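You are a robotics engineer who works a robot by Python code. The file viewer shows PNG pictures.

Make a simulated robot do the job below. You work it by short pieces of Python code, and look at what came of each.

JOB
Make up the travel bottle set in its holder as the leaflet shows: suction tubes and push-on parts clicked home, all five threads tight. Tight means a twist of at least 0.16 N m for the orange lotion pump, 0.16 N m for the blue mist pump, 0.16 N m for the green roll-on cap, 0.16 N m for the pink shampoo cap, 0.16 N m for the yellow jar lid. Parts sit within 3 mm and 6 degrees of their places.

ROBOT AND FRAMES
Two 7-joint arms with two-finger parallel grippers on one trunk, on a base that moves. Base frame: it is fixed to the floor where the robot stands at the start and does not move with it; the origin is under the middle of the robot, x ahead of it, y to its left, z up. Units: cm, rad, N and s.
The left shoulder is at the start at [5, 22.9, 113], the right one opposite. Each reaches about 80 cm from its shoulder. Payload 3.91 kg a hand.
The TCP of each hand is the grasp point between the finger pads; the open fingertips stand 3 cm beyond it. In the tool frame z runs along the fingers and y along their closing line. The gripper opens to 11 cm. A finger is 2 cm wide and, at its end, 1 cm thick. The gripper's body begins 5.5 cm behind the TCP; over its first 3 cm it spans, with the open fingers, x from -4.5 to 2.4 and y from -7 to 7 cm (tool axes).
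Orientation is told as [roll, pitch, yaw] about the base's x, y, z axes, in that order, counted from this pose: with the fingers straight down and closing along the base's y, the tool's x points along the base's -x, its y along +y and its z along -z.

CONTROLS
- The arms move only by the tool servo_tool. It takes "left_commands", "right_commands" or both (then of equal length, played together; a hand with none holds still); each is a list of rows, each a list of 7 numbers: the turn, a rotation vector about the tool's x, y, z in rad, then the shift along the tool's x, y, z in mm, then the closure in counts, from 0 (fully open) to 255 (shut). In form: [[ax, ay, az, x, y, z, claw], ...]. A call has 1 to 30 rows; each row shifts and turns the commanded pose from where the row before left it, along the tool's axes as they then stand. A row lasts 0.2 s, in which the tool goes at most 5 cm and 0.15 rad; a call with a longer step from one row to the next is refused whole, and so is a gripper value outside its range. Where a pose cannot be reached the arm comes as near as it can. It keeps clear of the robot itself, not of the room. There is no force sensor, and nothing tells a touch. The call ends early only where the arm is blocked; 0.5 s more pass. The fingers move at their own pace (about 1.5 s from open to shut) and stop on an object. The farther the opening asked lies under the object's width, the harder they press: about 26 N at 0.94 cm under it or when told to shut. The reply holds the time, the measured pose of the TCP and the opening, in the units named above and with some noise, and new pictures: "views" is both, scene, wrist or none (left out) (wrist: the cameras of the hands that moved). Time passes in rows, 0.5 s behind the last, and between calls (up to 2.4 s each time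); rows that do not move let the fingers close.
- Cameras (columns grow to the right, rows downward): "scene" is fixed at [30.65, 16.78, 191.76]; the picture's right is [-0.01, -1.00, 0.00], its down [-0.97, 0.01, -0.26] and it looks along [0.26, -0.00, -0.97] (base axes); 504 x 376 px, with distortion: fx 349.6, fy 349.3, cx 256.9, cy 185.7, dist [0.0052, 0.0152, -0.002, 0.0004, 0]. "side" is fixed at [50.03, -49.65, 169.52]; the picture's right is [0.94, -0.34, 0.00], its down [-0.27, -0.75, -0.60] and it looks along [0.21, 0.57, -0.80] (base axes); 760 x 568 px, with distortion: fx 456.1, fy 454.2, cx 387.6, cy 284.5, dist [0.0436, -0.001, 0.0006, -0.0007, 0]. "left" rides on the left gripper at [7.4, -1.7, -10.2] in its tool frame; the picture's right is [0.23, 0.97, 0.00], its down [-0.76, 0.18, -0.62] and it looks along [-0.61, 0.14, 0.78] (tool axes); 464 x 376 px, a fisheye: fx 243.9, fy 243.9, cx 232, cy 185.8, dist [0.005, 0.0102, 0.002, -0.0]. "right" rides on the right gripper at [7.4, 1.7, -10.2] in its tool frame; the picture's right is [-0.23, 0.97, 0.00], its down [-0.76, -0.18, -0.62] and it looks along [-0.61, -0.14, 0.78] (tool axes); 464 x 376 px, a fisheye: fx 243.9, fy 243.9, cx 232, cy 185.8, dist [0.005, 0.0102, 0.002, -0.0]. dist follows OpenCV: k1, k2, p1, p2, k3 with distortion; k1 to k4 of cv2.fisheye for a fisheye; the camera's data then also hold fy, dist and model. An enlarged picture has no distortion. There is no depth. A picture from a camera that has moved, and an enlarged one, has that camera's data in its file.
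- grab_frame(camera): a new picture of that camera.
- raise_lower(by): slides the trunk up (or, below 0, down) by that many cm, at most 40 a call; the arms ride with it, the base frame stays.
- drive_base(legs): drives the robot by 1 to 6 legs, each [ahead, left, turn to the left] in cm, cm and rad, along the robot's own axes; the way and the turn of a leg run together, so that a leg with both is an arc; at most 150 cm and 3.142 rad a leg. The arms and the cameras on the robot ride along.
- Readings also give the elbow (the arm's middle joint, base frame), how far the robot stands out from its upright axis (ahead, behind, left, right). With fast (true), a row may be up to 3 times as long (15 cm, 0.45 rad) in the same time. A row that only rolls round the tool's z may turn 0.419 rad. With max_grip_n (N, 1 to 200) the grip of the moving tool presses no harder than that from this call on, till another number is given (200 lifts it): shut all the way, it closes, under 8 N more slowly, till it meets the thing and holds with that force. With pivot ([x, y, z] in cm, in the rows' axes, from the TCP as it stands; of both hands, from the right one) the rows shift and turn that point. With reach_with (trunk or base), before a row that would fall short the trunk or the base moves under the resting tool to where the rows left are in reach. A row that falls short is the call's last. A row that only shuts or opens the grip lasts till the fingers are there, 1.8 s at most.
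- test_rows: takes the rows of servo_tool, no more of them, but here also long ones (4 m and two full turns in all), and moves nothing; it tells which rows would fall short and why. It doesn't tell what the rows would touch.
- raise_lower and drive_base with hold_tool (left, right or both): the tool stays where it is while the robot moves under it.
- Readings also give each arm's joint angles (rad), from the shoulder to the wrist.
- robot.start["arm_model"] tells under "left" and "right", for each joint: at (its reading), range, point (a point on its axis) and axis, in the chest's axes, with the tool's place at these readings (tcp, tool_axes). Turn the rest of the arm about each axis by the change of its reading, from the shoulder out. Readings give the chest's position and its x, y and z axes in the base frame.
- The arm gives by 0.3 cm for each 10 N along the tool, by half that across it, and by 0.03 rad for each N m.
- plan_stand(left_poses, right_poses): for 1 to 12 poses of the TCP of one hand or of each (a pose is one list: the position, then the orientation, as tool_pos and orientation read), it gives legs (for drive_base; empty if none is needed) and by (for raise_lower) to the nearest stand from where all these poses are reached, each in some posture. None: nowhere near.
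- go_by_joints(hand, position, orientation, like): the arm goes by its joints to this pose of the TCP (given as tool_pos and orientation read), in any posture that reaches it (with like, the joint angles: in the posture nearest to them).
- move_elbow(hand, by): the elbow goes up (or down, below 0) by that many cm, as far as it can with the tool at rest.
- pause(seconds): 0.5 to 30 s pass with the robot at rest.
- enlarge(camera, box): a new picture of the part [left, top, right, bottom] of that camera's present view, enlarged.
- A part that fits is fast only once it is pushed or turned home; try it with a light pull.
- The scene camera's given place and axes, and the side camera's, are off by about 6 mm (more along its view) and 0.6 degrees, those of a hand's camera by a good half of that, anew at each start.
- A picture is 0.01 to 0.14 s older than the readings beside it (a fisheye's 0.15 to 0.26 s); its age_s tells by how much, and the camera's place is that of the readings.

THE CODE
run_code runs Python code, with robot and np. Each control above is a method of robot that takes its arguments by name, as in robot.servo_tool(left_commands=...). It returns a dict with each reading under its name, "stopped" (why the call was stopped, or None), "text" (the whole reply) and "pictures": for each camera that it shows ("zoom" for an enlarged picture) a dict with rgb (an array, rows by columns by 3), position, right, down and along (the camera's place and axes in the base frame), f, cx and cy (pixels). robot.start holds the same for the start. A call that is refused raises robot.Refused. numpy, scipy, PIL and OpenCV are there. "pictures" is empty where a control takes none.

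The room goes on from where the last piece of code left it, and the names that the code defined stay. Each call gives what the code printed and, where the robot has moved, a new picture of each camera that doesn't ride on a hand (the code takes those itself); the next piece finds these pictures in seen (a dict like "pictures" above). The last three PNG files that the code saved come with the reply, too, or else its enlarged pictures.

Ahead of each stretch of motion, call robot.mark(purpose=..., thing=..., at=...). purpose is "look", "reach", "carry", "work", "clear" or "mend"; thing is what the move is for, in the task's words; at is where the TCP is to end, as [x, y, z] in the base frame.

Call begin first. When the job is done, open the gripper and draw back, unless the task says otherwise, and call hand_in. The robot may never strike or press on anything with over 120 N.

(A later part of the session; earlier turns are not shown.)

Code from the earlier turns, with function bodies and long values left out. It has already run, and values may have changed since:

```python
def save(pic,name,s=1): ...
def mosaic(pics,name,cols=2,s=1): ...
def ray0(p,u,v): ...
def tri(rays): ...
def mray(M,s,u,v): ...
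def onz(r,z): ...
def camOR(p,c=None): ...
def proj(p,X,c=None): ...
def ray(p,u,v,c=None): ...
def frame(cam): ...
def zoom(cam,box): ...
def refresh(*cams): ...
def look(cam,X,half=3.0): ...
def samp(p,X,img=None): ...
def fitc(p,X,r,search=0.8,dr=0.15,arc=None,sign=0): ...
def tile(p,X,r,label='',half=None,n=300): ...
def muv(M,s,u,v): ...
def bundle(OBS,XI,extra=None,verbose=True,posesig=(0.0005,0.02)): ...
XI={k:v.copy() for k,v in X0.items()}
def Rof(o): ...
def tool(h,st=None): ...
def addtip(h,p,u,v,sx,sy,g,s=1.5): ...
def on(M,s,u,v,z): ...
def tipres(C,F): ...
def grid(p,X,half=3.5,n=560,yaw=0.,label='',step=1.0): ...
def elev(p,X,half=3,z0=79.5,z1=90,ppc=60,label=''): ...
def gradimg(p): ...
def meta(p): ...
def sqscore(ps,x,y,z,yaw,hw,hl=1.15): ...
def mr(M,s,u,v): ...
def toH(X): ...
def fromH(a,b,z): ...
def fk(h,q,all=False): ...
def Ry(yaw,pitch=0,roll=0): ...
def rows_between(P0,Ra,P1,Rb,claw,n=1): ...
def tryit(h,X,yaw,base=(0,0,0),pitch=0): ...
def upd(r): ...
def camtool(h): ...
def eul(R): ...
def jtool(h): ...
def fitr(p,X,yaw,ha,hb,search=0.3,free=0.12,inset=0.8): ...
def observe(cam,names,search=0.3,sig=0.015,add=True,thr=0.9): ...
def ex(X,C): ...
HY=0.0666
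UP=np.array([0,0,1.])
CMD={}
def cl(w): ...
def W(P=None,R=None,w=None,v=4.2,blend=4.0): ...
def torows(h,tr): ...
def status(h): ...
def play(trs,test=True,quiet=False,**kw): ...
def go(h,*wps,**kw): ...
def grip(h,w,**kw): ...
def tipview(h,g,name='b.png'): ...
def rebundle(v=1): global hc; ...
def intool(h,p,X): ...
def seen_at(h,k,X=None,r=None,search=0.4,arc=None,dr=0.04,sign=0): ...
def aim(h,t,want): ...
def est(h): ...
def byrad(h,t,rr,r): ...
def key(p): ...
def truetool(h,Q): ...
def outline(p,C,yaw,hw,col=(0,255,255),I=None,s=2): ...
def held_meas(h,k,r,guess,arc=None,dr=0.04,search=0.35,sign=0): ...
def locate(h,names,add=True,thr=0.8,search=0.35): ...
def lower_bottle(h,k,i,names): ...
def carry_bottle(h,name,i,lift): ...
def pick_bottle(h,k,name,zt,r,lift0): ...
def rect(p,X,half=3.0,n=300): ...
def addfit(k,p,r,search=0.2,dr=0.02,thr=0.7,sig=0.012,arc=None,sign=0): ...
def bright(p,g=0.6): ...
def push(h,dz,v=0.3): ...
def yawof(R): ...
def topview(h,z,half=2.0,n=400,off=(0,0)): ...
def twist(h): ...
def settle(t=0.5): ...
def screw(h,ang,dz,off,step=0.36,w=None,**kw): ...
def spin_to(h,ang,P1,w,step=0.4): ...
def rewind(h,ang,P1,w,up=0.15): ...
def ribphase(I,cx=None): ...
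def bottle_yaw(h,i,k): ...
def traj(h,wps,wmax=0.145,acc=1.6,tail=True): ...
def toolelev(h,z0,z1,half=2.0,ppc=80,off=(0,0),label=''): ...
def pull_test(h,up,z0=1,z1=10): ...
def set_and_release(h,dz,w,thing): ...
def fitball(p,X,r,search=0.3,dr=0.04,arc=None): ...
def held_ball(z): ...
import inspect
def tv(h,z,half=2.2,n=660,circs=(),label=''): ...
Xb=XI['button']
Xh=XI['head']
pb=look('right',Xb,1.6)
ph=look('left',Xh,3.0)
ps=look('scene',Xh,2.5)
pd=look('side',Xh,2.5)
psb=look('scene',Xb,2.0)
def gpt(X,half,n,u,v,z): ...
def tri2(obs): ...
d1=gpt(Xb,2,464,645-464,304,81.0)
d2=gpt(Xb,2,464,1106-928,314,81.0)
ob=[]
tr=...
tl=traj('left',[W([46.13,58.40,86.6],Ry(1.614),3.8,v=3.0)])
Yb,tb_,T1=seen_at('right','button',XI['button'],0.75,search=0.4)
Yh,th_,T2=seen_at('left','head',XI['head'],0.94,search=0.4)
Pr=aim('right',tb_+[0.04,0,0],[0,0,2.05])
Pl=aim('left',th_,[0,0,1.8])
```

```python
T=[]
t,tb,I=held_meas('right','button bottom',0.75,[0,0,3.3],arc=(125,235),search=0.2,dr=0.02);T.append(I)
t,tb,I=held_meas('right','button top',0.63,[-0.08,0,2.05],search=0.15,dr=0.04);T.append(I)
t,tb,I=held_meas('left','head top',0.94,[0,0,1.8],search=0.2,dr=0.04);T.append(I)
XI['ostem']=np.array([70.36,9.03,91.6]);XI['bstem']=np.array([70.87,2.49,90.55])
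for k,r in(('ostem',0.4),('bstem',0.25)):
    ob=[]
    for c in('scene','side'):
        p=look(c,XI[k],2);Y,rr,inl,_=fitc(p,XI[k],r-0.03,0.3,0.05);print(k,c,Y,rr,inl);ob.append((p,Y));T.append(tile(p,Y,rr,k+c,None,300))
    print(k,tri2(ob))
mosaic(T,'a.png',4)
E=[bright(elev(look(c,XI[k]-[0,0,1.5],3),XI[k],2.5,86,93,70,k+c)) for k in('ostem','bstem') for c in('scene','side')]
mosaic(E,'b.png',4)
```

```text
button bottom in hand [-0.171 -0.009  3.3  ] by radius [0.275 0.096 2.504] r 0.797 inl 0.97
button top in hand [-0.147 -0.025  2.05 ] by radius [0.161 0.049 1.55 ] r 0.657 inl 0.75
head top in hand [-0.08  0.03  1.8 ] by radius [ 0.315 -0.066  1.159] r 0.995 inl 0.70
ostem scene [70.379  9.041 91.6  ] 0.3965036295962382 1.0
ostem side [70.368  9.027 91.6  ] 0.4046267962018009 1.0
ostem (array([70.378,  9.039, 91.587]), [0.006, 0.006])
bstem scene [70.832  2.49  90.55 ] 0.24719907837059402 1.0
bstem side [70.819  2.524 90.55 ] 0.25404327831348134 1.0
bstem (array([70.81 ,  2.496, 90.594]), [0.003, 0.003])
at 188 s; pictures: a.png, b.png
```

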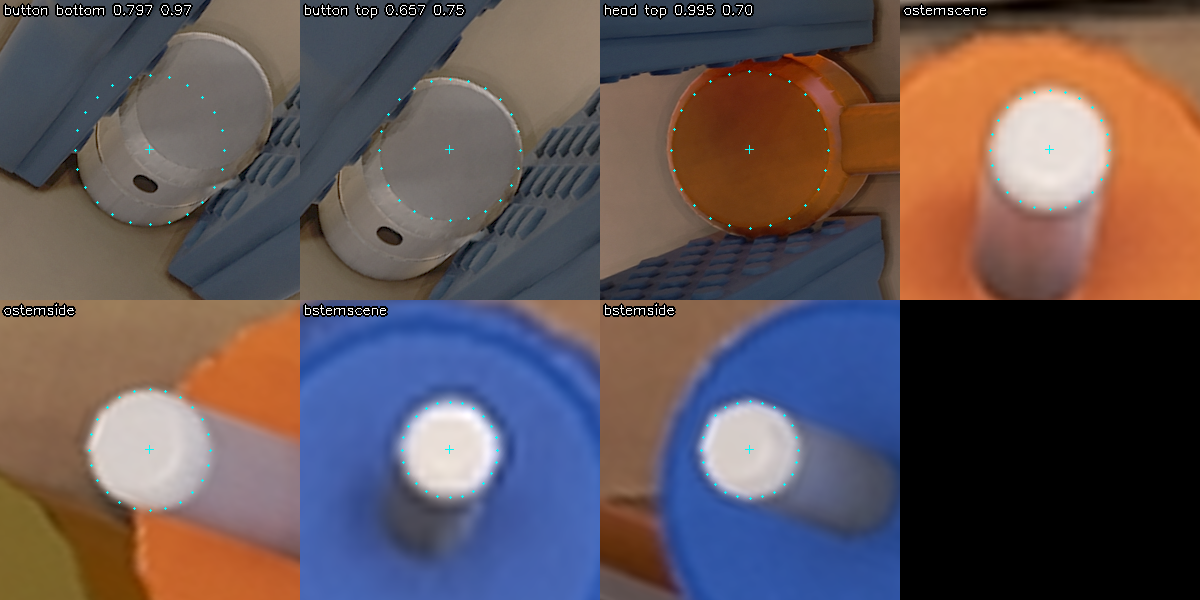

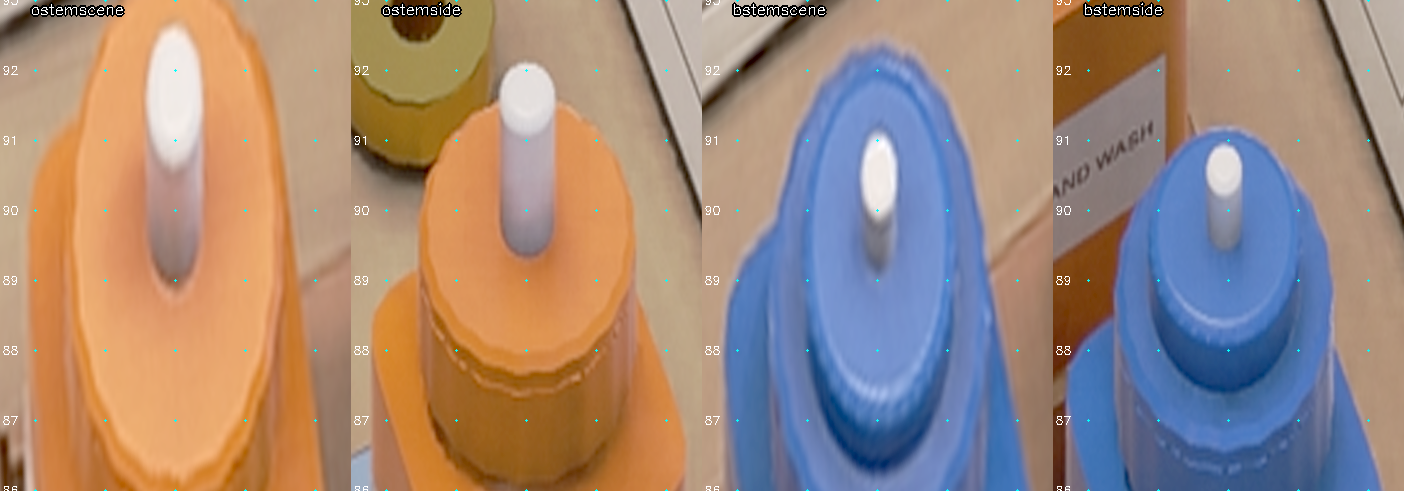

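```python
XI['ostem']=np.array([70.378,9.039,91.62]);XI['bstem']=np.array([70.81,2.496,90.6])
robot.mark(purpose='carry',thing='spray button',at=[70.7,2.5,93.2])
Pr=CMD['right'][0];Pl=CMD['left'][0]
tr=traj('right',[W(Pr+UP*6,blend=4),W([71.2,-20,96.5],Ry(-0.3),blend=5),W([70.92,1.5,96.5],Ry(HY),blend=1.5),W([70.92,2.61,95.0],Ry(HY))])
tl=traj('left',[W(Pl+UP*11,blend=6,v=3.5),W([52,48,100],Ry(1.3),blend=6,v=3.5),W([60,32,100.5],Ry(0.7),v=3.5)])
print(len(tr),len(tl))
play({'right':tr,'left':tl})
P,R,T=locate('right',['lab0','lab1','lab2','lab3','pinkf','yfil'],add=False)
X=XI['bstem'];print('stem in tool',R.T@(X-P))
Y,t,T1=seen_at('right','bstem',X,0.25,search=0.3)
mosaic([T1,toolelev('right',1,9,2,80),tv('right',3.3,1.6,500,[(-0.14,-0.015,0.75)])],'a.png',3)
```

```text
14 15
right cmd [70.92  2.61 95.  ] [0.    0.    0.067] read-cmd [-0.13 -0.15  0.29] cam-cmd [-0.43 -0.18  0.21] fk-cmd [-0.17 -0.19  0.28] rot mrad [ 1.  1. -1.] open 1.4 q [1.494, 0.173, -1.438, 1.511, -1.651, 1.682, -1.876] chest [25.89, 0.03, 113.13]
left cmd [ 60.   32.  100.5] [0.  0.  0.7] read-cmd [-0.05  0.04  0.12] cam-cmd [-0.01 -0.14 -0.16] fk-cmd [0.09 0.05 0.14] rot mrad [ 1. -1.  4.] open 2.27 q [1.503, 1.353, -1.257, 2.199, -1.438, 1.778, -1.585] chest [25.89, 0.03, 113.13]
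located by ['lab0', 'lab2', 'lab3', 'pinkf', 'yfil'] res [0.3 0.7 0.3 0.3 0.7] true-cmd [-0.288 -0.142  0.122] est-cmd [-0.224 -0.176  0.269] rot [1.5 3.  1.3]
stem in tool [-0.193  0.008  4.522]
bstem world [70.998  2.202 90.6  ] tool [-0.504 -0.269  4.613] r 0.214 inl 0.61
at 191 s; pictures: scene, side, a.png
```

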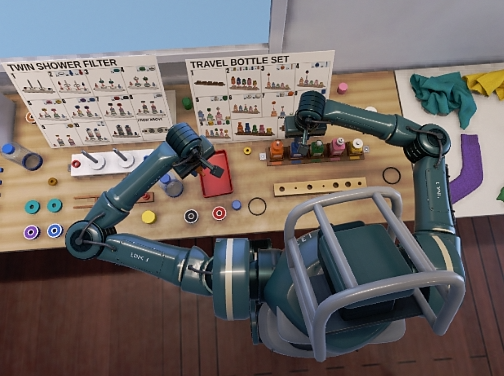

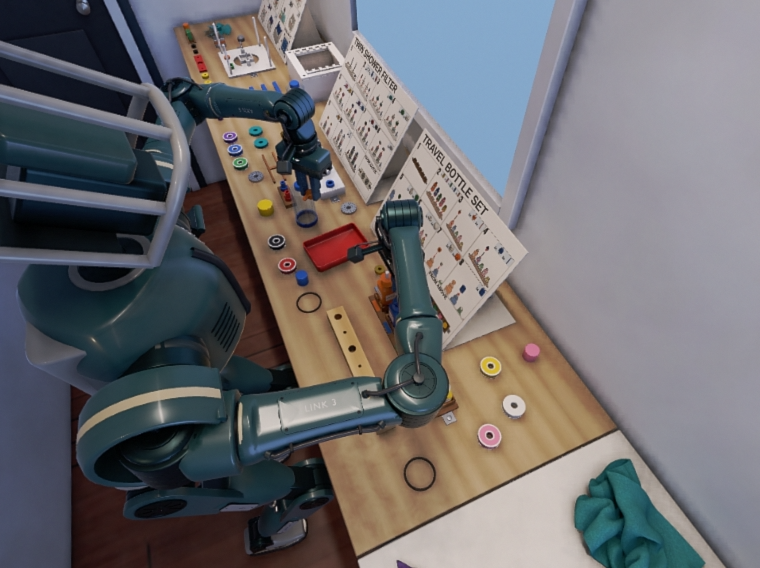

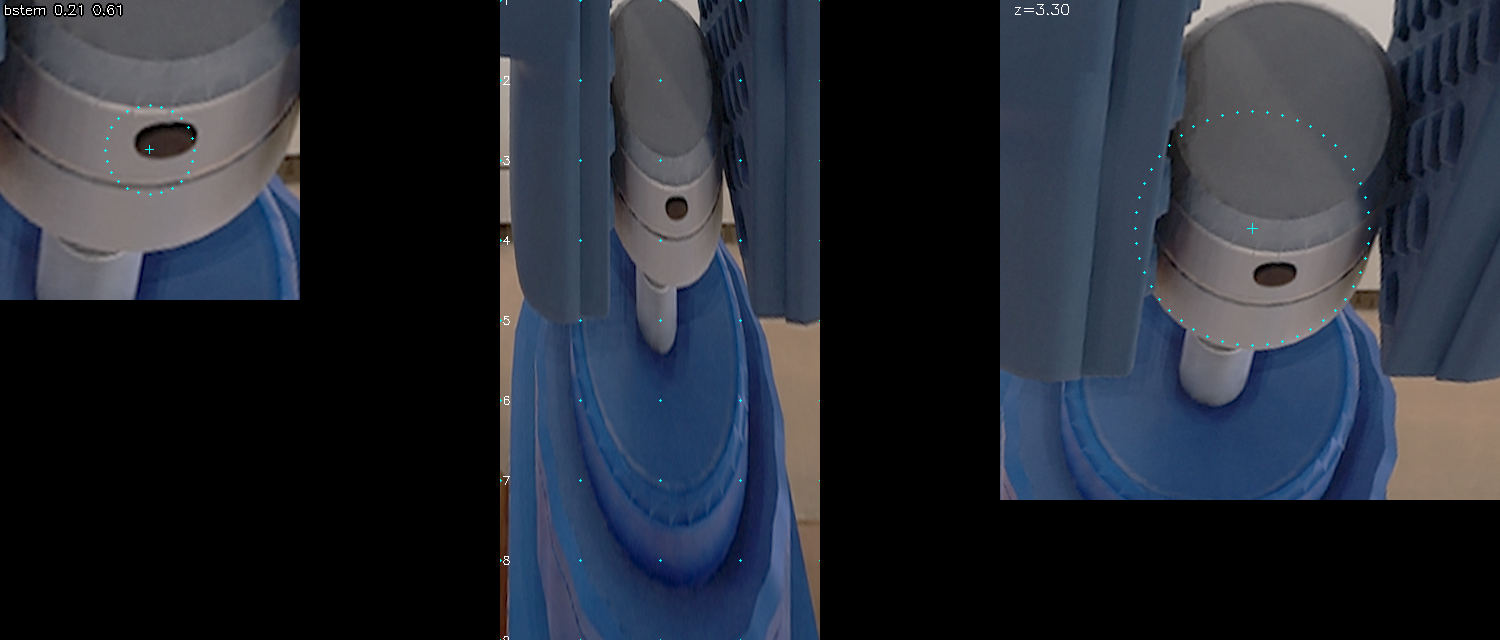

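```python
h='right'
def rel(h,X,names):
    P,R,T=locate(h,names,add=False);t=R.T@(np.array(X)-P);print('target in tool',t);return t,P
Pn=aim(h,[-0.193,0.004,4.52],[-0.13,-0.015,3.5])
go(h,W(Pn,v=0.6))
t,P=rel(h,XI['bstem'],['lab0','lab1','lab2','lab3','pinkf','yfil'])
mosaic([toolelev(h,1,9,2,80),tv(h,t[2]+0.9,1.8,560,[(-0.13,-0.015,0.93),(-0.13,-0.015,0.25)])],'a.png',2)
```

```text
right cmd [70.98  2.63 93.98] [0.    0.    0.067] read-cmd [-0.12 -0.04  0.12] cam-cmd [-0.26 -0.11  0.09] fk-cmd [-0.15 -0.14  0.22] rot mrad [ 1.  1. -1.] open 1.4 q [1.478, 0.171, -1.452, 1.506, -1.667, 1.665, -1.88] chest [25.89, 0.04, 113.13]
located by ['lab0', 'lab1', 'lab2', 'lab3', 'pinkf', 'yfil'] res [0.4 0.6 1.4 0.5 0.4 0.2] true-cmd [-0.219 -0.117  0.269] est-cmd [-0.169 -0.106  0.163] rot [0.9 1.8 1. ]
target in tool [-0.053 -0.027  3.648]
at 192 s; pictures: scene, side, a.png
```

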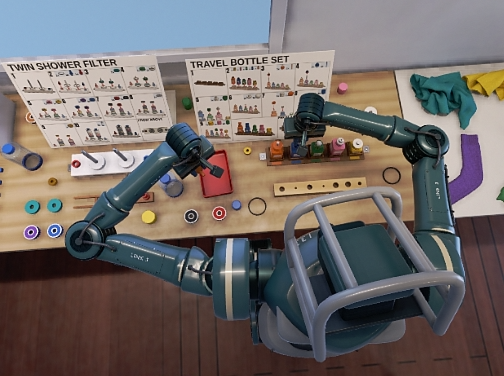

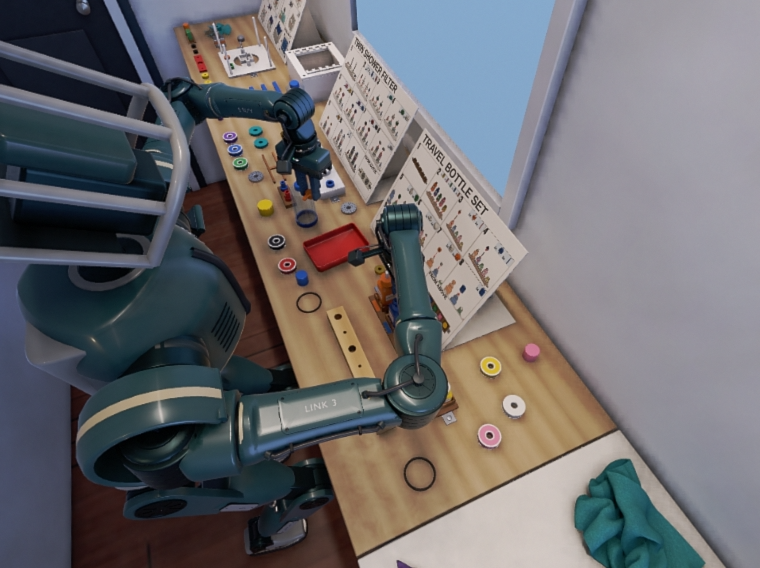

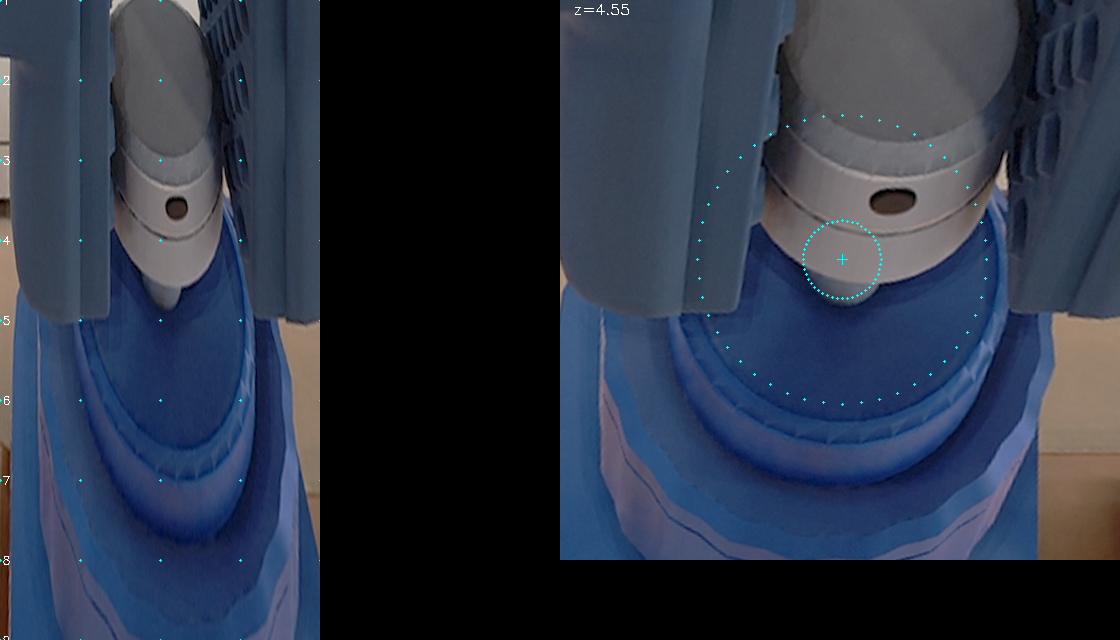

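```python
P0=CMD[h][0]+np.array([-0.06,-0.01,0])
robot.mark(purpose='work',thing='spray button',at=[P0[0],P0[1],93.3])
go(h,W(P0-UP*0.3,v=0.3,blend=0.05),W(P0-UP*1.6,v=0.35))
t,P=rel(h,XI['bstem'],['lab0','lab1','lab2','lab3','pinkf','yfil'])
A=toolelev(h,1,9,2,80,label='pressed')
mosaic([A,tv(h,t[2]+0.9,1.8,560,[(-0.13,-0.015,0.97)]),tv(h,3.3,1.6,500,[(-0.14,-0.015,0.75)])],'a.png',3)
```

```text
right cmd [70.92  2.62 92.38] [0.    0.    0.067] read-cmd [-0.26 -0.05  0.9 ] cam-cmd [-0.26 -0.04  0.87] fk-cmd [-0.19 -0.13  0.92] rot mrad [ 6. -3.  0.] open 1.43 q [1.464, 0.173, -1.463, 1.506, -1.682, 1.648, -1.881] chest [25.69, 0.04, 113.08]
located by ['lab0', 'lab2', 'lab3', 'pinkf', 'yfil'] res [0.2 0.9 0.3 0.3 0.3] true-cmd [-0.218 -0.125  0.884] est-cmd [-0.225 -0.091  0.901] rot [ 4.8 -2.3  1.4]
target in tool [-0.099 -0.022  2.665]
at 194 s; pictures: scene, side, a.png
```

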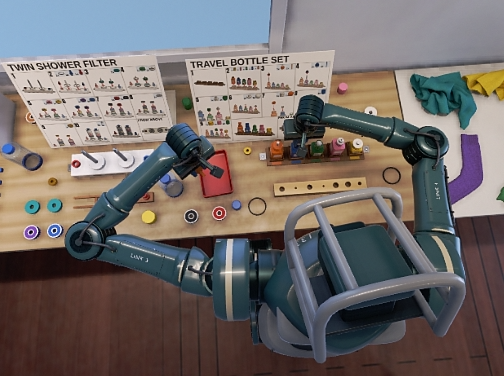

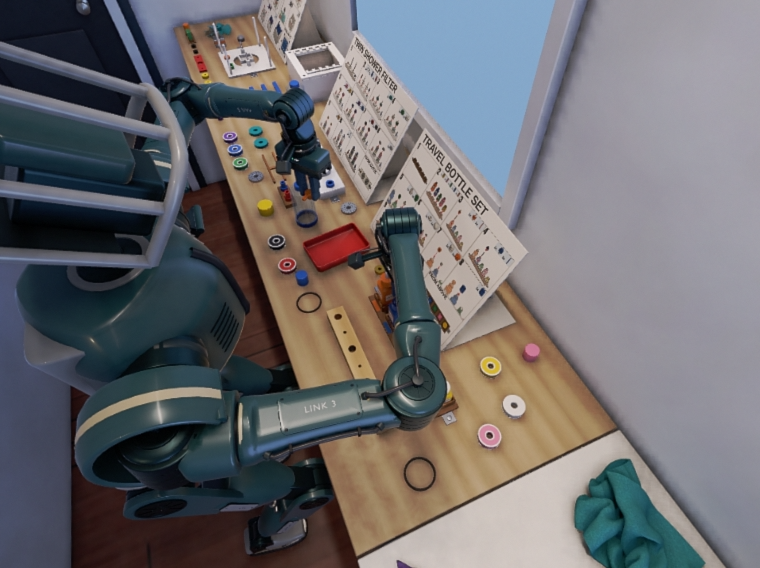

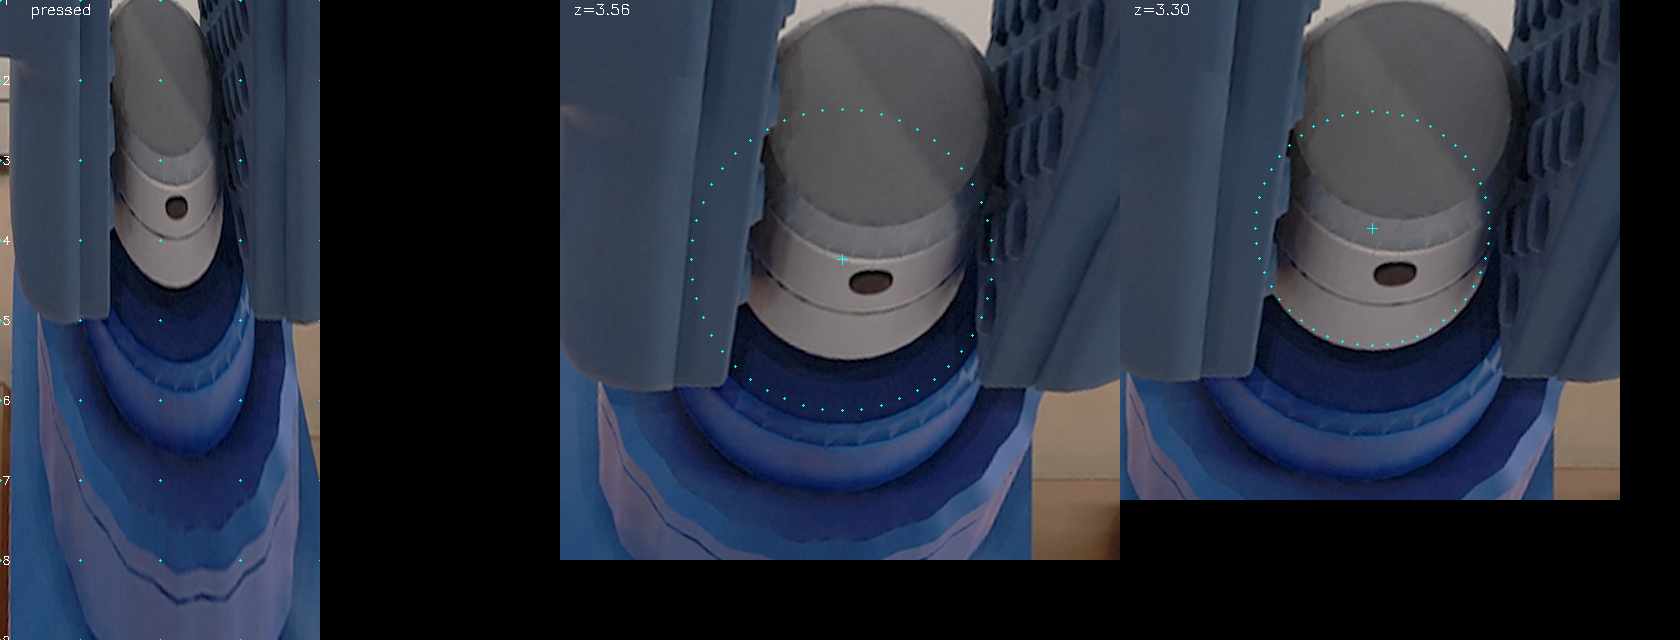

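```python
robot.mark(purpose='work',thing='spray button',at=[P0[0],P0[1],93.6])
pull_test(h,1.1,1,11)
t,P=rel(h,XI['bstem'],['lab0','lab1','lab2','lab3','pinkf','yfil'])
```

```text
right cmd [70.92  2.62 93.48] [0.    0.    0.067] read-cmd [-0.22 -0.11  0.19] cam-cmd [-0.16 -0.13  0.11] fk-cmd [-0.2  -0.15  0.23] rot mrad [3. 0. 0.] open 1.42 q [1.471, 0.173, -1.459, 1.508, -1.674, 1.656, -1.878] chest [25.78, 0.05, 113.14]
tool rose 0.3891993662894322
located by ['lab0', 'lab3', 'pinkf', 'yfil'] res [0.7 0.5 0.5 0.3] true-cmd [-0.214 -0.134 -0.152] est-cmd [-0.196 -0.136  0.19 ] rot [1.4 2.7 1. ]
target in tool [-0.11  -0.005  2.728]
at 195 s; pictures: scene, side, a.png
```

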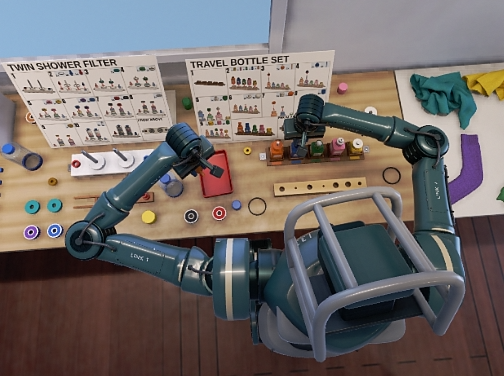

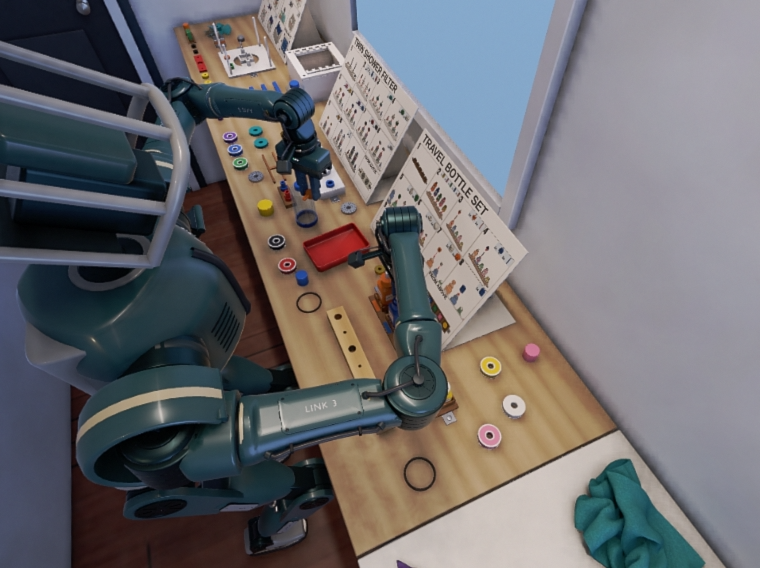

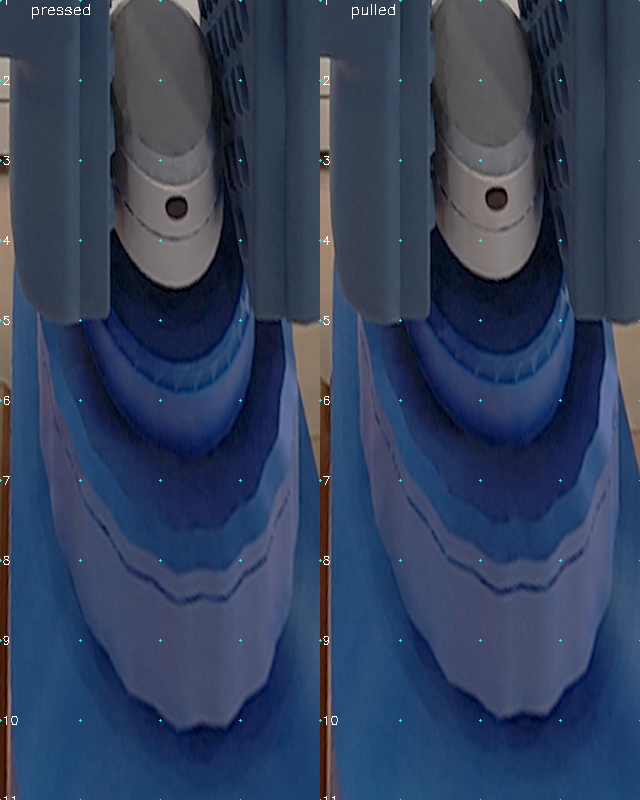

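```python
refresh(h);status(h)
P,R,T=locate(h,['lab0','lab1','lab2','lab3','lab4','pinkf','yfil','redf'],add=False);print(P)
C=toolelev(h,1,22,4,36,label='now')
p=look('side',XI['bbot_in']-[0,0,4],5);p2=look('scene',XI['bbot_in']-[0,0,4],5)
mosaic([C,bright(p['rgb']),bright(p2['rgb'])],'a.png',3)
mosaic(T,'b.png',4)
```

```text
right cmd [70.92  2.62 93.48] [0.    0.    0.067] read-cmd [-0.22 -0.11  0.19] cam-cmd [-0.16 -0.13  0.11] fk-cmd [-0.2  -0.15  0.23] rot mrad [3. 0. 0.] open 1.42 q [1.471, 0.173, -1.459, 1.508, -1.674, 1.656, -1.878] chest [25.78, 0.05, 113.14]
located by ['lab0', 'lab3', 'lab4', 'pinkf', 'yfil'] res [0.7 0.3 0.4 0.6 0.3] true-cmd [-0.215 -0.132 -0.156] est-cmd [-0.196 -0.136  0.19 ] rot [1.4 2.5 1. ]
[70.706  2.491 93.324]
at 195 s; pictures: b.png
```

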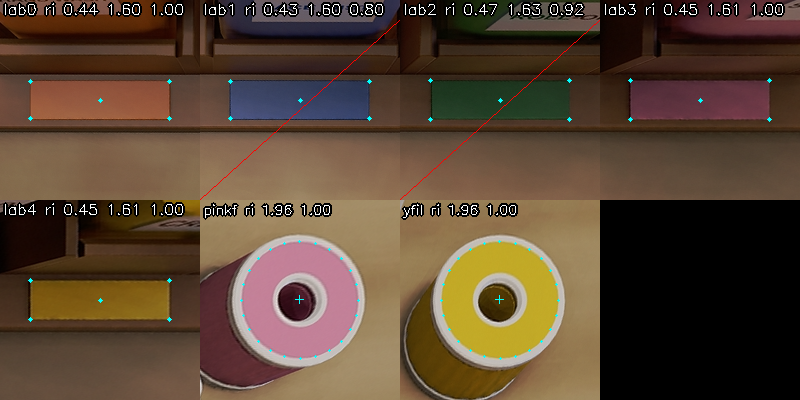

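```python
settle()
refresh(h);status(h)
P,R,T=locate(h,['lab0','lab1','lab2','lab3','lab4','pinkf','yfil','redf'],add=False);print(P)
C=toolelev(h,1,11,2,80,label='now')
mosaic([A,C],'c.png',2)
```

```text
right cmd [70.92  2.62 93.48] [0.    0.    0.067] read-cmd [-0.22 -0.1   0.21] cam-cmd [-0.16 -0.12  0.12] fk-cmd [-0.2  -0.15  0.23] rot mrad [3. 0. 0.] open 1.42 q [1.471, 0.173, -1.459, 1.508, -1.674, 1.656, -1.878] chest [25.78, 0.05, 113.15]
located by ['lab0', 'lab3', 'lab4', 'pinkf', 'yfil'] res [0.6 0.2 0.4 0.5 0.1] true-cmd [-0.207 -0.113  0.035] est-cmd [-0.196 -0.131  0.2  ] rot [1.1 2.3 1. ]
[70.715  2.51  93.515]
at 195 s; pictures: scene, side, c.png
```

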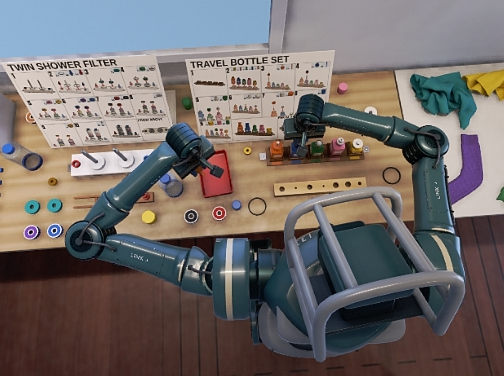

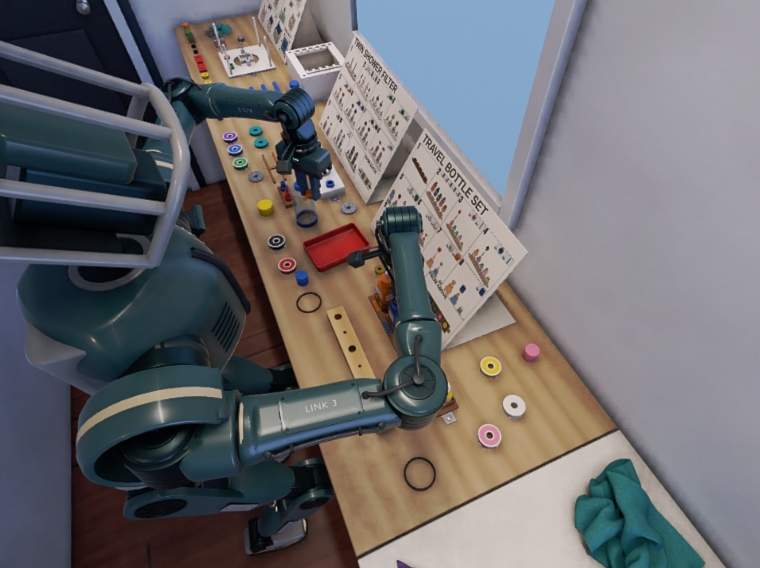

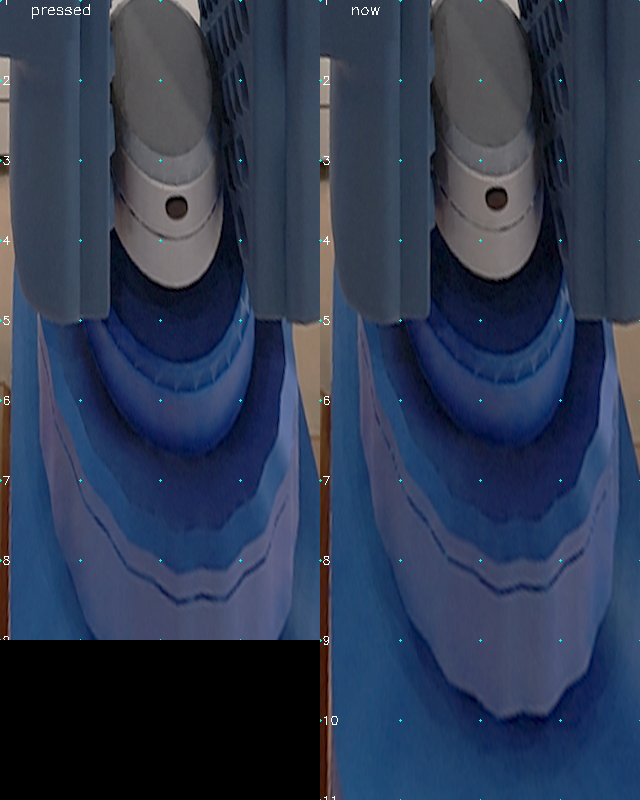

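```python
set_and_release('right',0.42,2.9,'spray button')
robot.mark(purpose='carry',thing='orange pump head',at=[70.3,9.0,94.2])
Pr=CMD['right'][0]
tr=traj('right',[W(Pr+UP*4.5,blend=3),W([76,-12,99],Ry(HY),4.0,blend=6),W([80,-24,99],Ry(HY),4.6)])
tl=[tuple(CMD['left'])]*2+traj('left',[W([68,14,99.5],Ry(0.2),blend=4,v=3.2),W([70.28,8.92,98.2],Ry(HY),blend=1.5,v=2.5),W([70.28,8.92,96.2],Ry(HY),v=1.5)])
n=max(len(tr),len(tl));print([round(float(np.linalg.norm(tr[min(i,len(tr)-1)][0]-tl[min(i,len(tl)-1)][0])),0) for i in range(n)])
play({'right':tr,'left':tl})
h='left'
LM=['lab0','lab1','lab2','lab3','lab4','pinkf','yfil','redf','blackf']
t,P=rel(h,XI['ostem'],LM)
mosaic([toolelev(h,1,11,2,70),tv(h,t[2]+1.8,2.2,600,[(-0.08,0.02,0.4),(-0.08,0.02,1.4)]),tv(h,1.8,2.8,500,[(-0.08,0.02,0.97)])],'a.png',3)
```

```text
opening 2.91
[32.0, 32.0, 33.0, 35.0, 36.0, 37.0, 38.0, 39.0, 39.0, 38.0, 37.0, 35.0, 34.0, 34.0, 34.0]
right cmd [ 80. -24.  99.] [0.    0.    0.067] read-cmd [-0.25 -0.14  0.09] cam-cmd [-0.17 -0.02  0.09] fk-cmd [-0.12 -0.11  0.3 ] rot mrad [1. 0. 0.] open 4.54 q [1.545, 0.709, -1.372, 1.405, -1.62, 1.747, -2.517] chest [25.94, 0.06, 113.38]
left cmd [70.28  8.92 96.2 ] [0.    0.    0.067] read-cmd [-0.01 -0.02  0.03] cam-cmd [-0.03 -0.1  -0.07] fk-cmd [0.08 0.08 0.22] rot mrad [ 2. -5.  2.] open 2.27 q [1.497, 0.51, -1.415, 1.763, -1.616, 1.702, -1.831] chest [25.94, 0.06, 113.38]
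located by ['lab0', 'lab1', 'lab3', 'lab4', 'yfil', 'redf'] res [0.8 0.2 0.4 0.8 1.  0.3] true-cmd [-0.026  0.012 -0.037] est-cmd [0.032 0.012 0.102] rot [ 2.4 -3.5  2.5]
target in tool [-0.115  0.088  4.544]
at 200 s; pictures: scene, side, a.png
```

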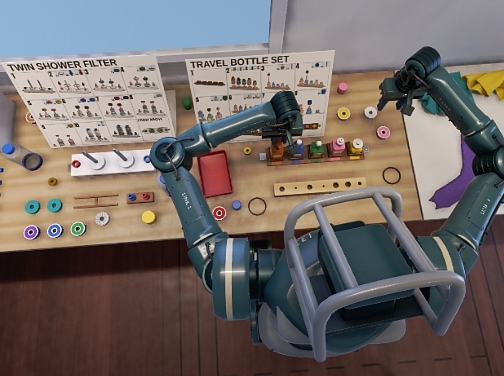

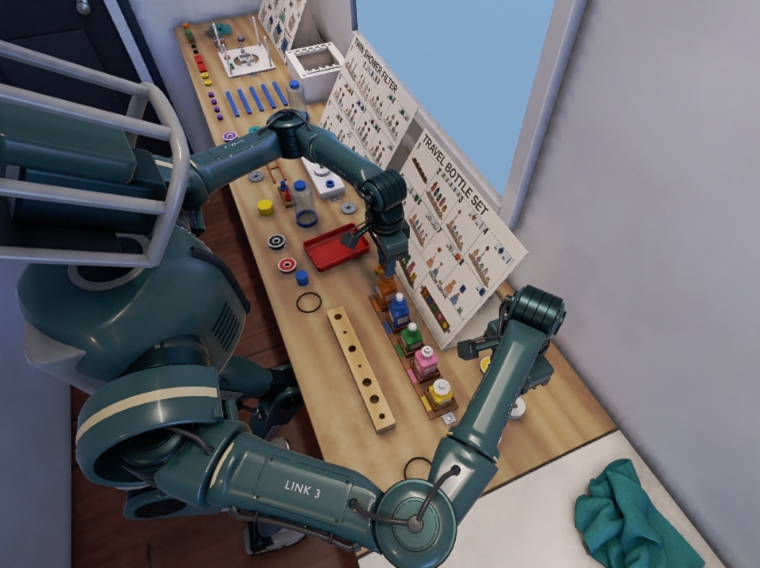

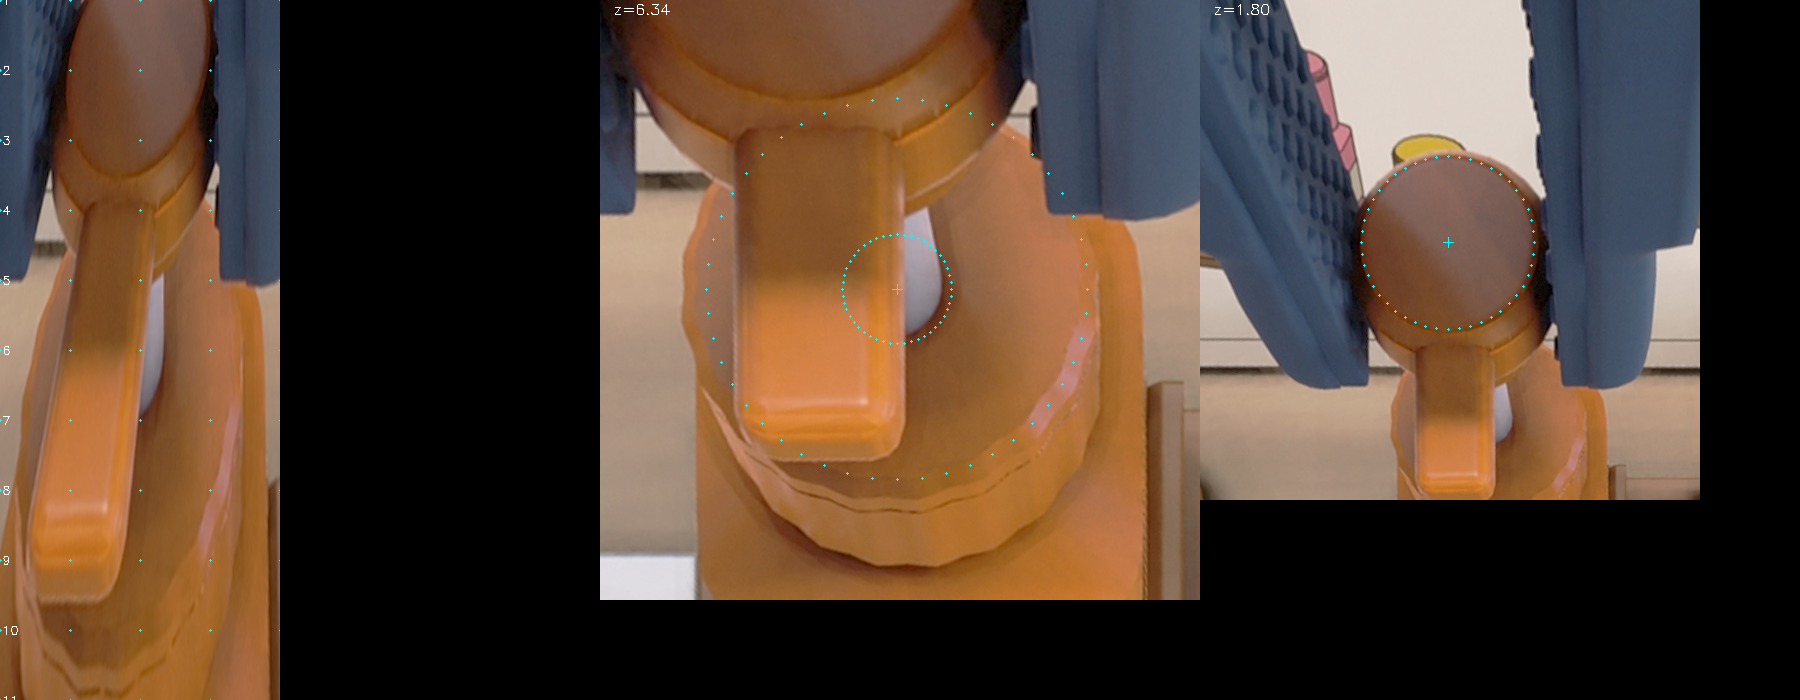

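```python
Pn=aim(h,[-0.125,0.092,4.56],[-0.08,0.02,3.65])
go(h,W(Pn,v=0.5))
t,P=rel(h,XI['ostem'],LM)
mosaic([tv(h,t[2]+1.8,2.2,600,[(-0.08,0.02,0.4),(-0.08,0.02,1.4)]),bright(elev(look('side',XI['ostem'],3),XI['ostem'],3,88,96,70))],'a.png',2)
```

```text
left cmd [70.32  8.99 95.29] [0.    0.    0.067] read-cmd [0.08 0.08 0.08] cam-cmd [-0.02 -0.08 -0.03] fk-cmd [0.14 0.09 0.33] rot mrad [ 2. -5.  2.] open 2.27 q [1.484, 0.513, -1.424, 1.763, -1.632, 1.688, -1.834] chest [25.94, 0.06, 113.38]
located by ['lab0', 'lab1', 'lab3', 'lab4', 'yfil', 'redf'] res [0.8 0.1 0.5 0.9 1.3 0.4] true-cmd [0.052 0.044 0.098] est-cmd [0.088 0.042 0.178] rot [ 2.9 -3.3  2.6]
target in tool [ 0.007 -0.01   3.768]
at 201 s; pictures: scene, side, a.png
```

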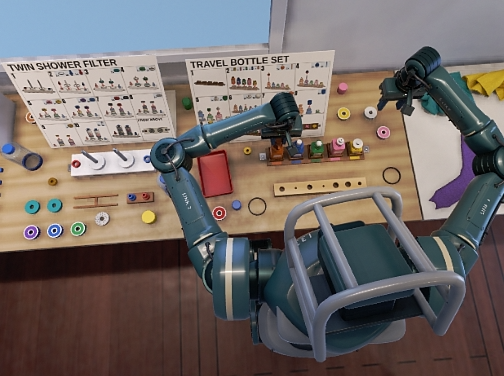

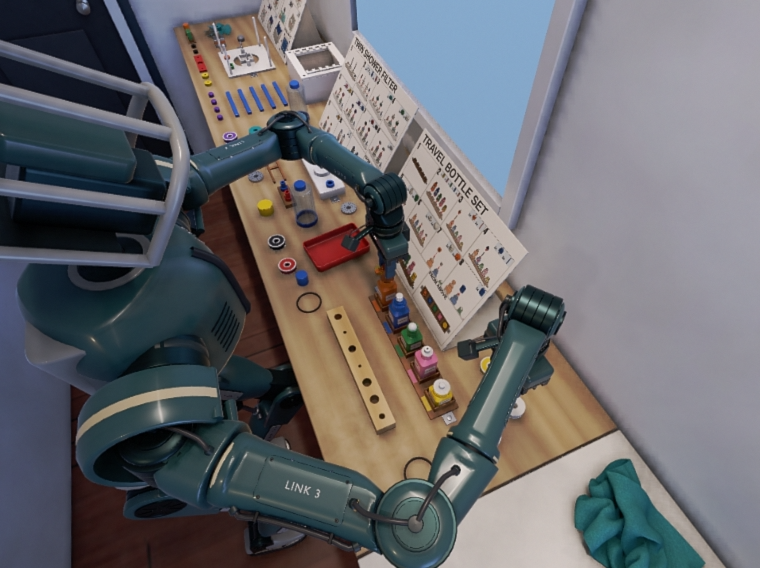

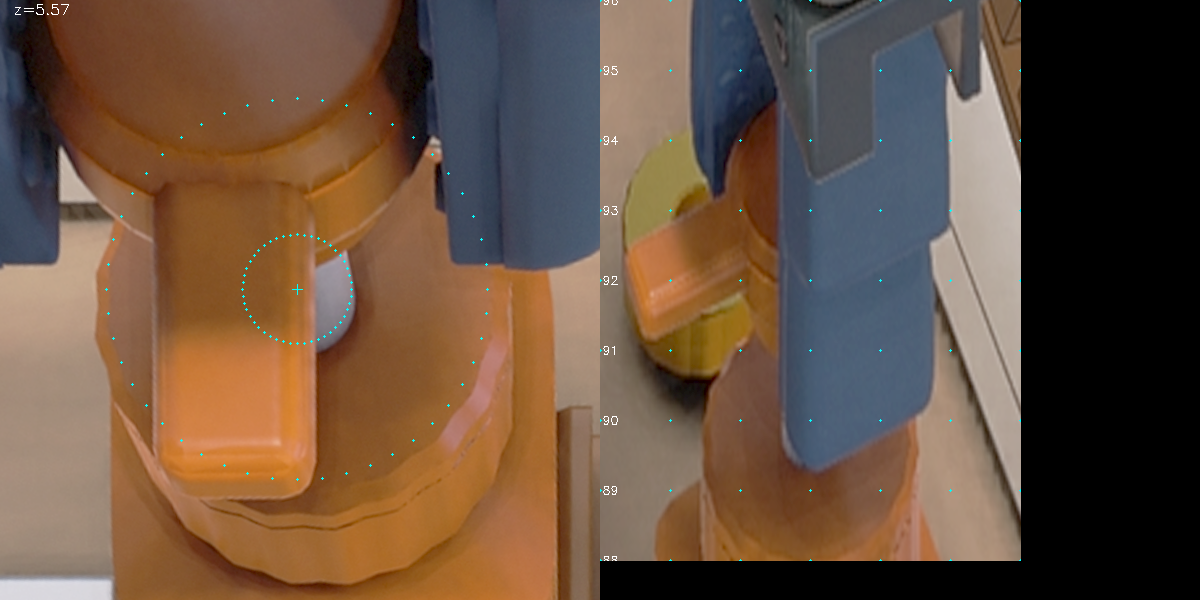

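```python
P0=CMD[h][0]+np.array([-0.07,-0.025,0])
robot.mark(purpose='work',thing='orange pump head',at=[P0[0],P0[1],94.2])
go(h,W(P0-UP*0.25,v=0.25,blend=0.05),W(P0-UP*1.8,v=0.35))
t,P=rel(h,XI['ostem'],LM)
A=toolelev(h,1,12,2,70,label='pressed')
mosaic([A,tv(h,t[2]+1.8,2.2,600,[(-0.08,0.02,0.4),(-0.08,0.02,1.4)]),tv(h,1.8,2.8,500,[(-0.08,0.02,0.97)])],'a.png',3)
```

```text
left cmd [70.25  8.97 93.49] [0.    0.    0.067] read-cmd [0.06 0.05 0.81] cam-cmd [-0.01 -0.06  0.78] fk-cmd [-0.    0.15  0.82] rot mrad [-3. -7.  2.] open 2.27 q [1.463, 0.517, -1.435, 1.763, -1.651, 1.665, -1.84] chest [25.66, 0.09, 113.19]
located by ['lab0', 'lab1', 'lab3', 'lab4', 'yfil', 'redf'] res [0.5 0.3 0.4 1.1 0.8 0.5] true-cmd [-0.014  0.048  0.781] est-cmd [0.012 0.073 0.805] rot [-2.8 -7.2  3. ]
target in tool [-0.124  0.02   2.652]
at 202 s; pictures: scene, side, a.png
```

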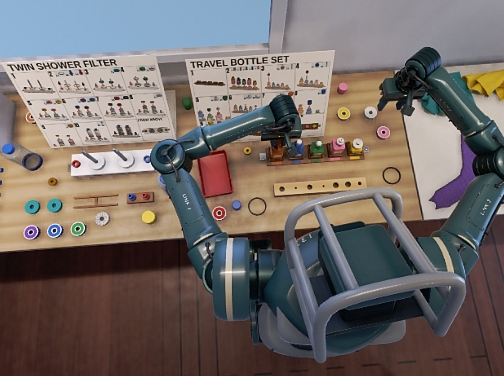

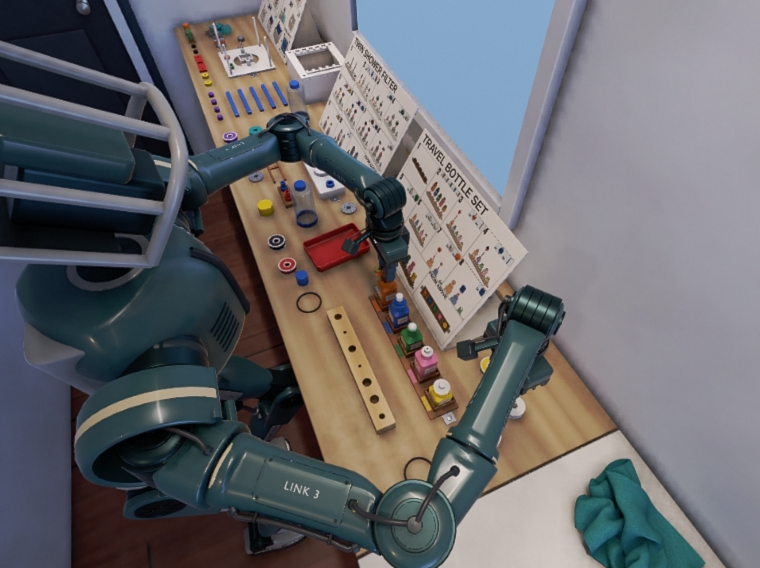

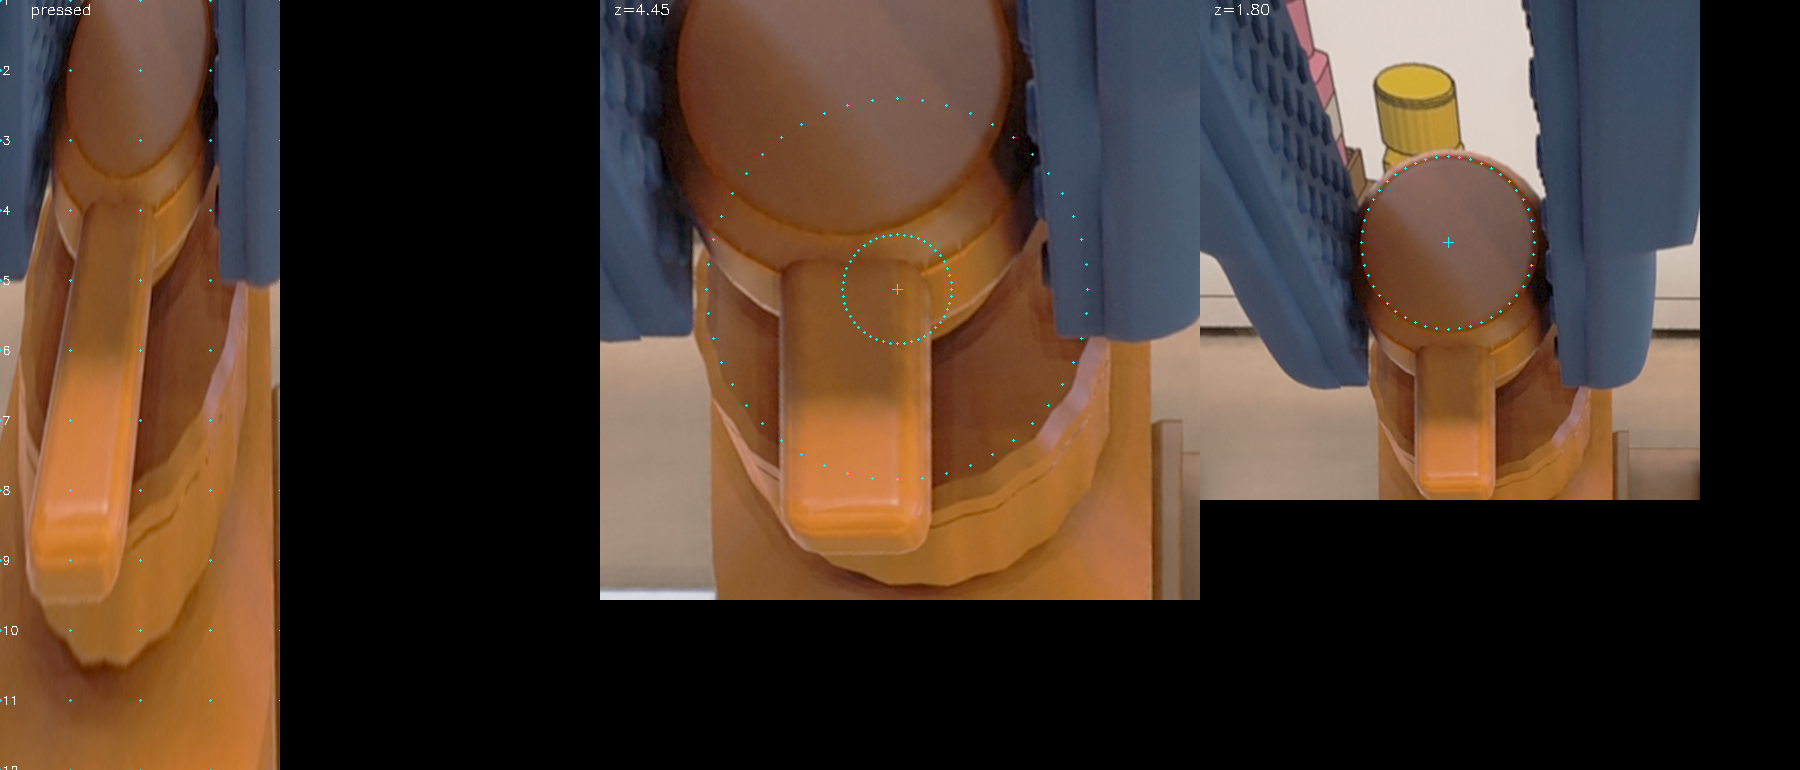

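```python
def pull2(h,up,z0=1,z1=12,half=2.2,ppc=70):
    A=toolelev(h,z0,z1,half,ppc,label='pressed');za=est(h)[0][2]
    tr=traj(h,[W(CMD[h][0]+UP*up,v=0.5)]);play({h:tr+[tr[-1]]})
    B=toolelev(h,z0,z1,half,ppc,label='pulled');print('tool rose',est(h)[0][2]-za);mosaic([A,B],'a.png',2)
robot.mark(purpose='work',thing='orange pump head',at=[P0[0],P0[1],94.6])
pull2(h,1.1)
t,P=rel(h,XI['ostem'],LM)
b,G=bottle_yaw(h,0,'obot')
```

```text
left cmd [70.25  8.97 94.59] [0.    0.    0.067] read-cmd [-0.03  0.15  0.02] cam-cmd [-0.    0.1   0.05] fk-cmd [0.05 0.1  0.07] rot mrad [ 3. -1.  3.] open 2.27 q [1.47, 0.515, -1.429, 1.761, -1.639, 1.677, -1.838] chest [25.81, 0.03, 113.14]
tool rose 0.34740879720126827
located by ['lab0', 'lab1', 'lab3', 'lab4', 'yfil', 'redf'] res [0.5 0.1 0.5 0.9 1.1 0.2] true-cmd [ 0.002  0.109 -0.009] est-cmd [0.018 0.111 0.052] rot [1.7 2.  2.6]
target in tool [-0.128 -0.054  2.96 ]
bottle turn (score, deg, edge) [array([4.2 , 0.8 , 1.82])]
at 203 s; pictures: scene, side, a.png
```

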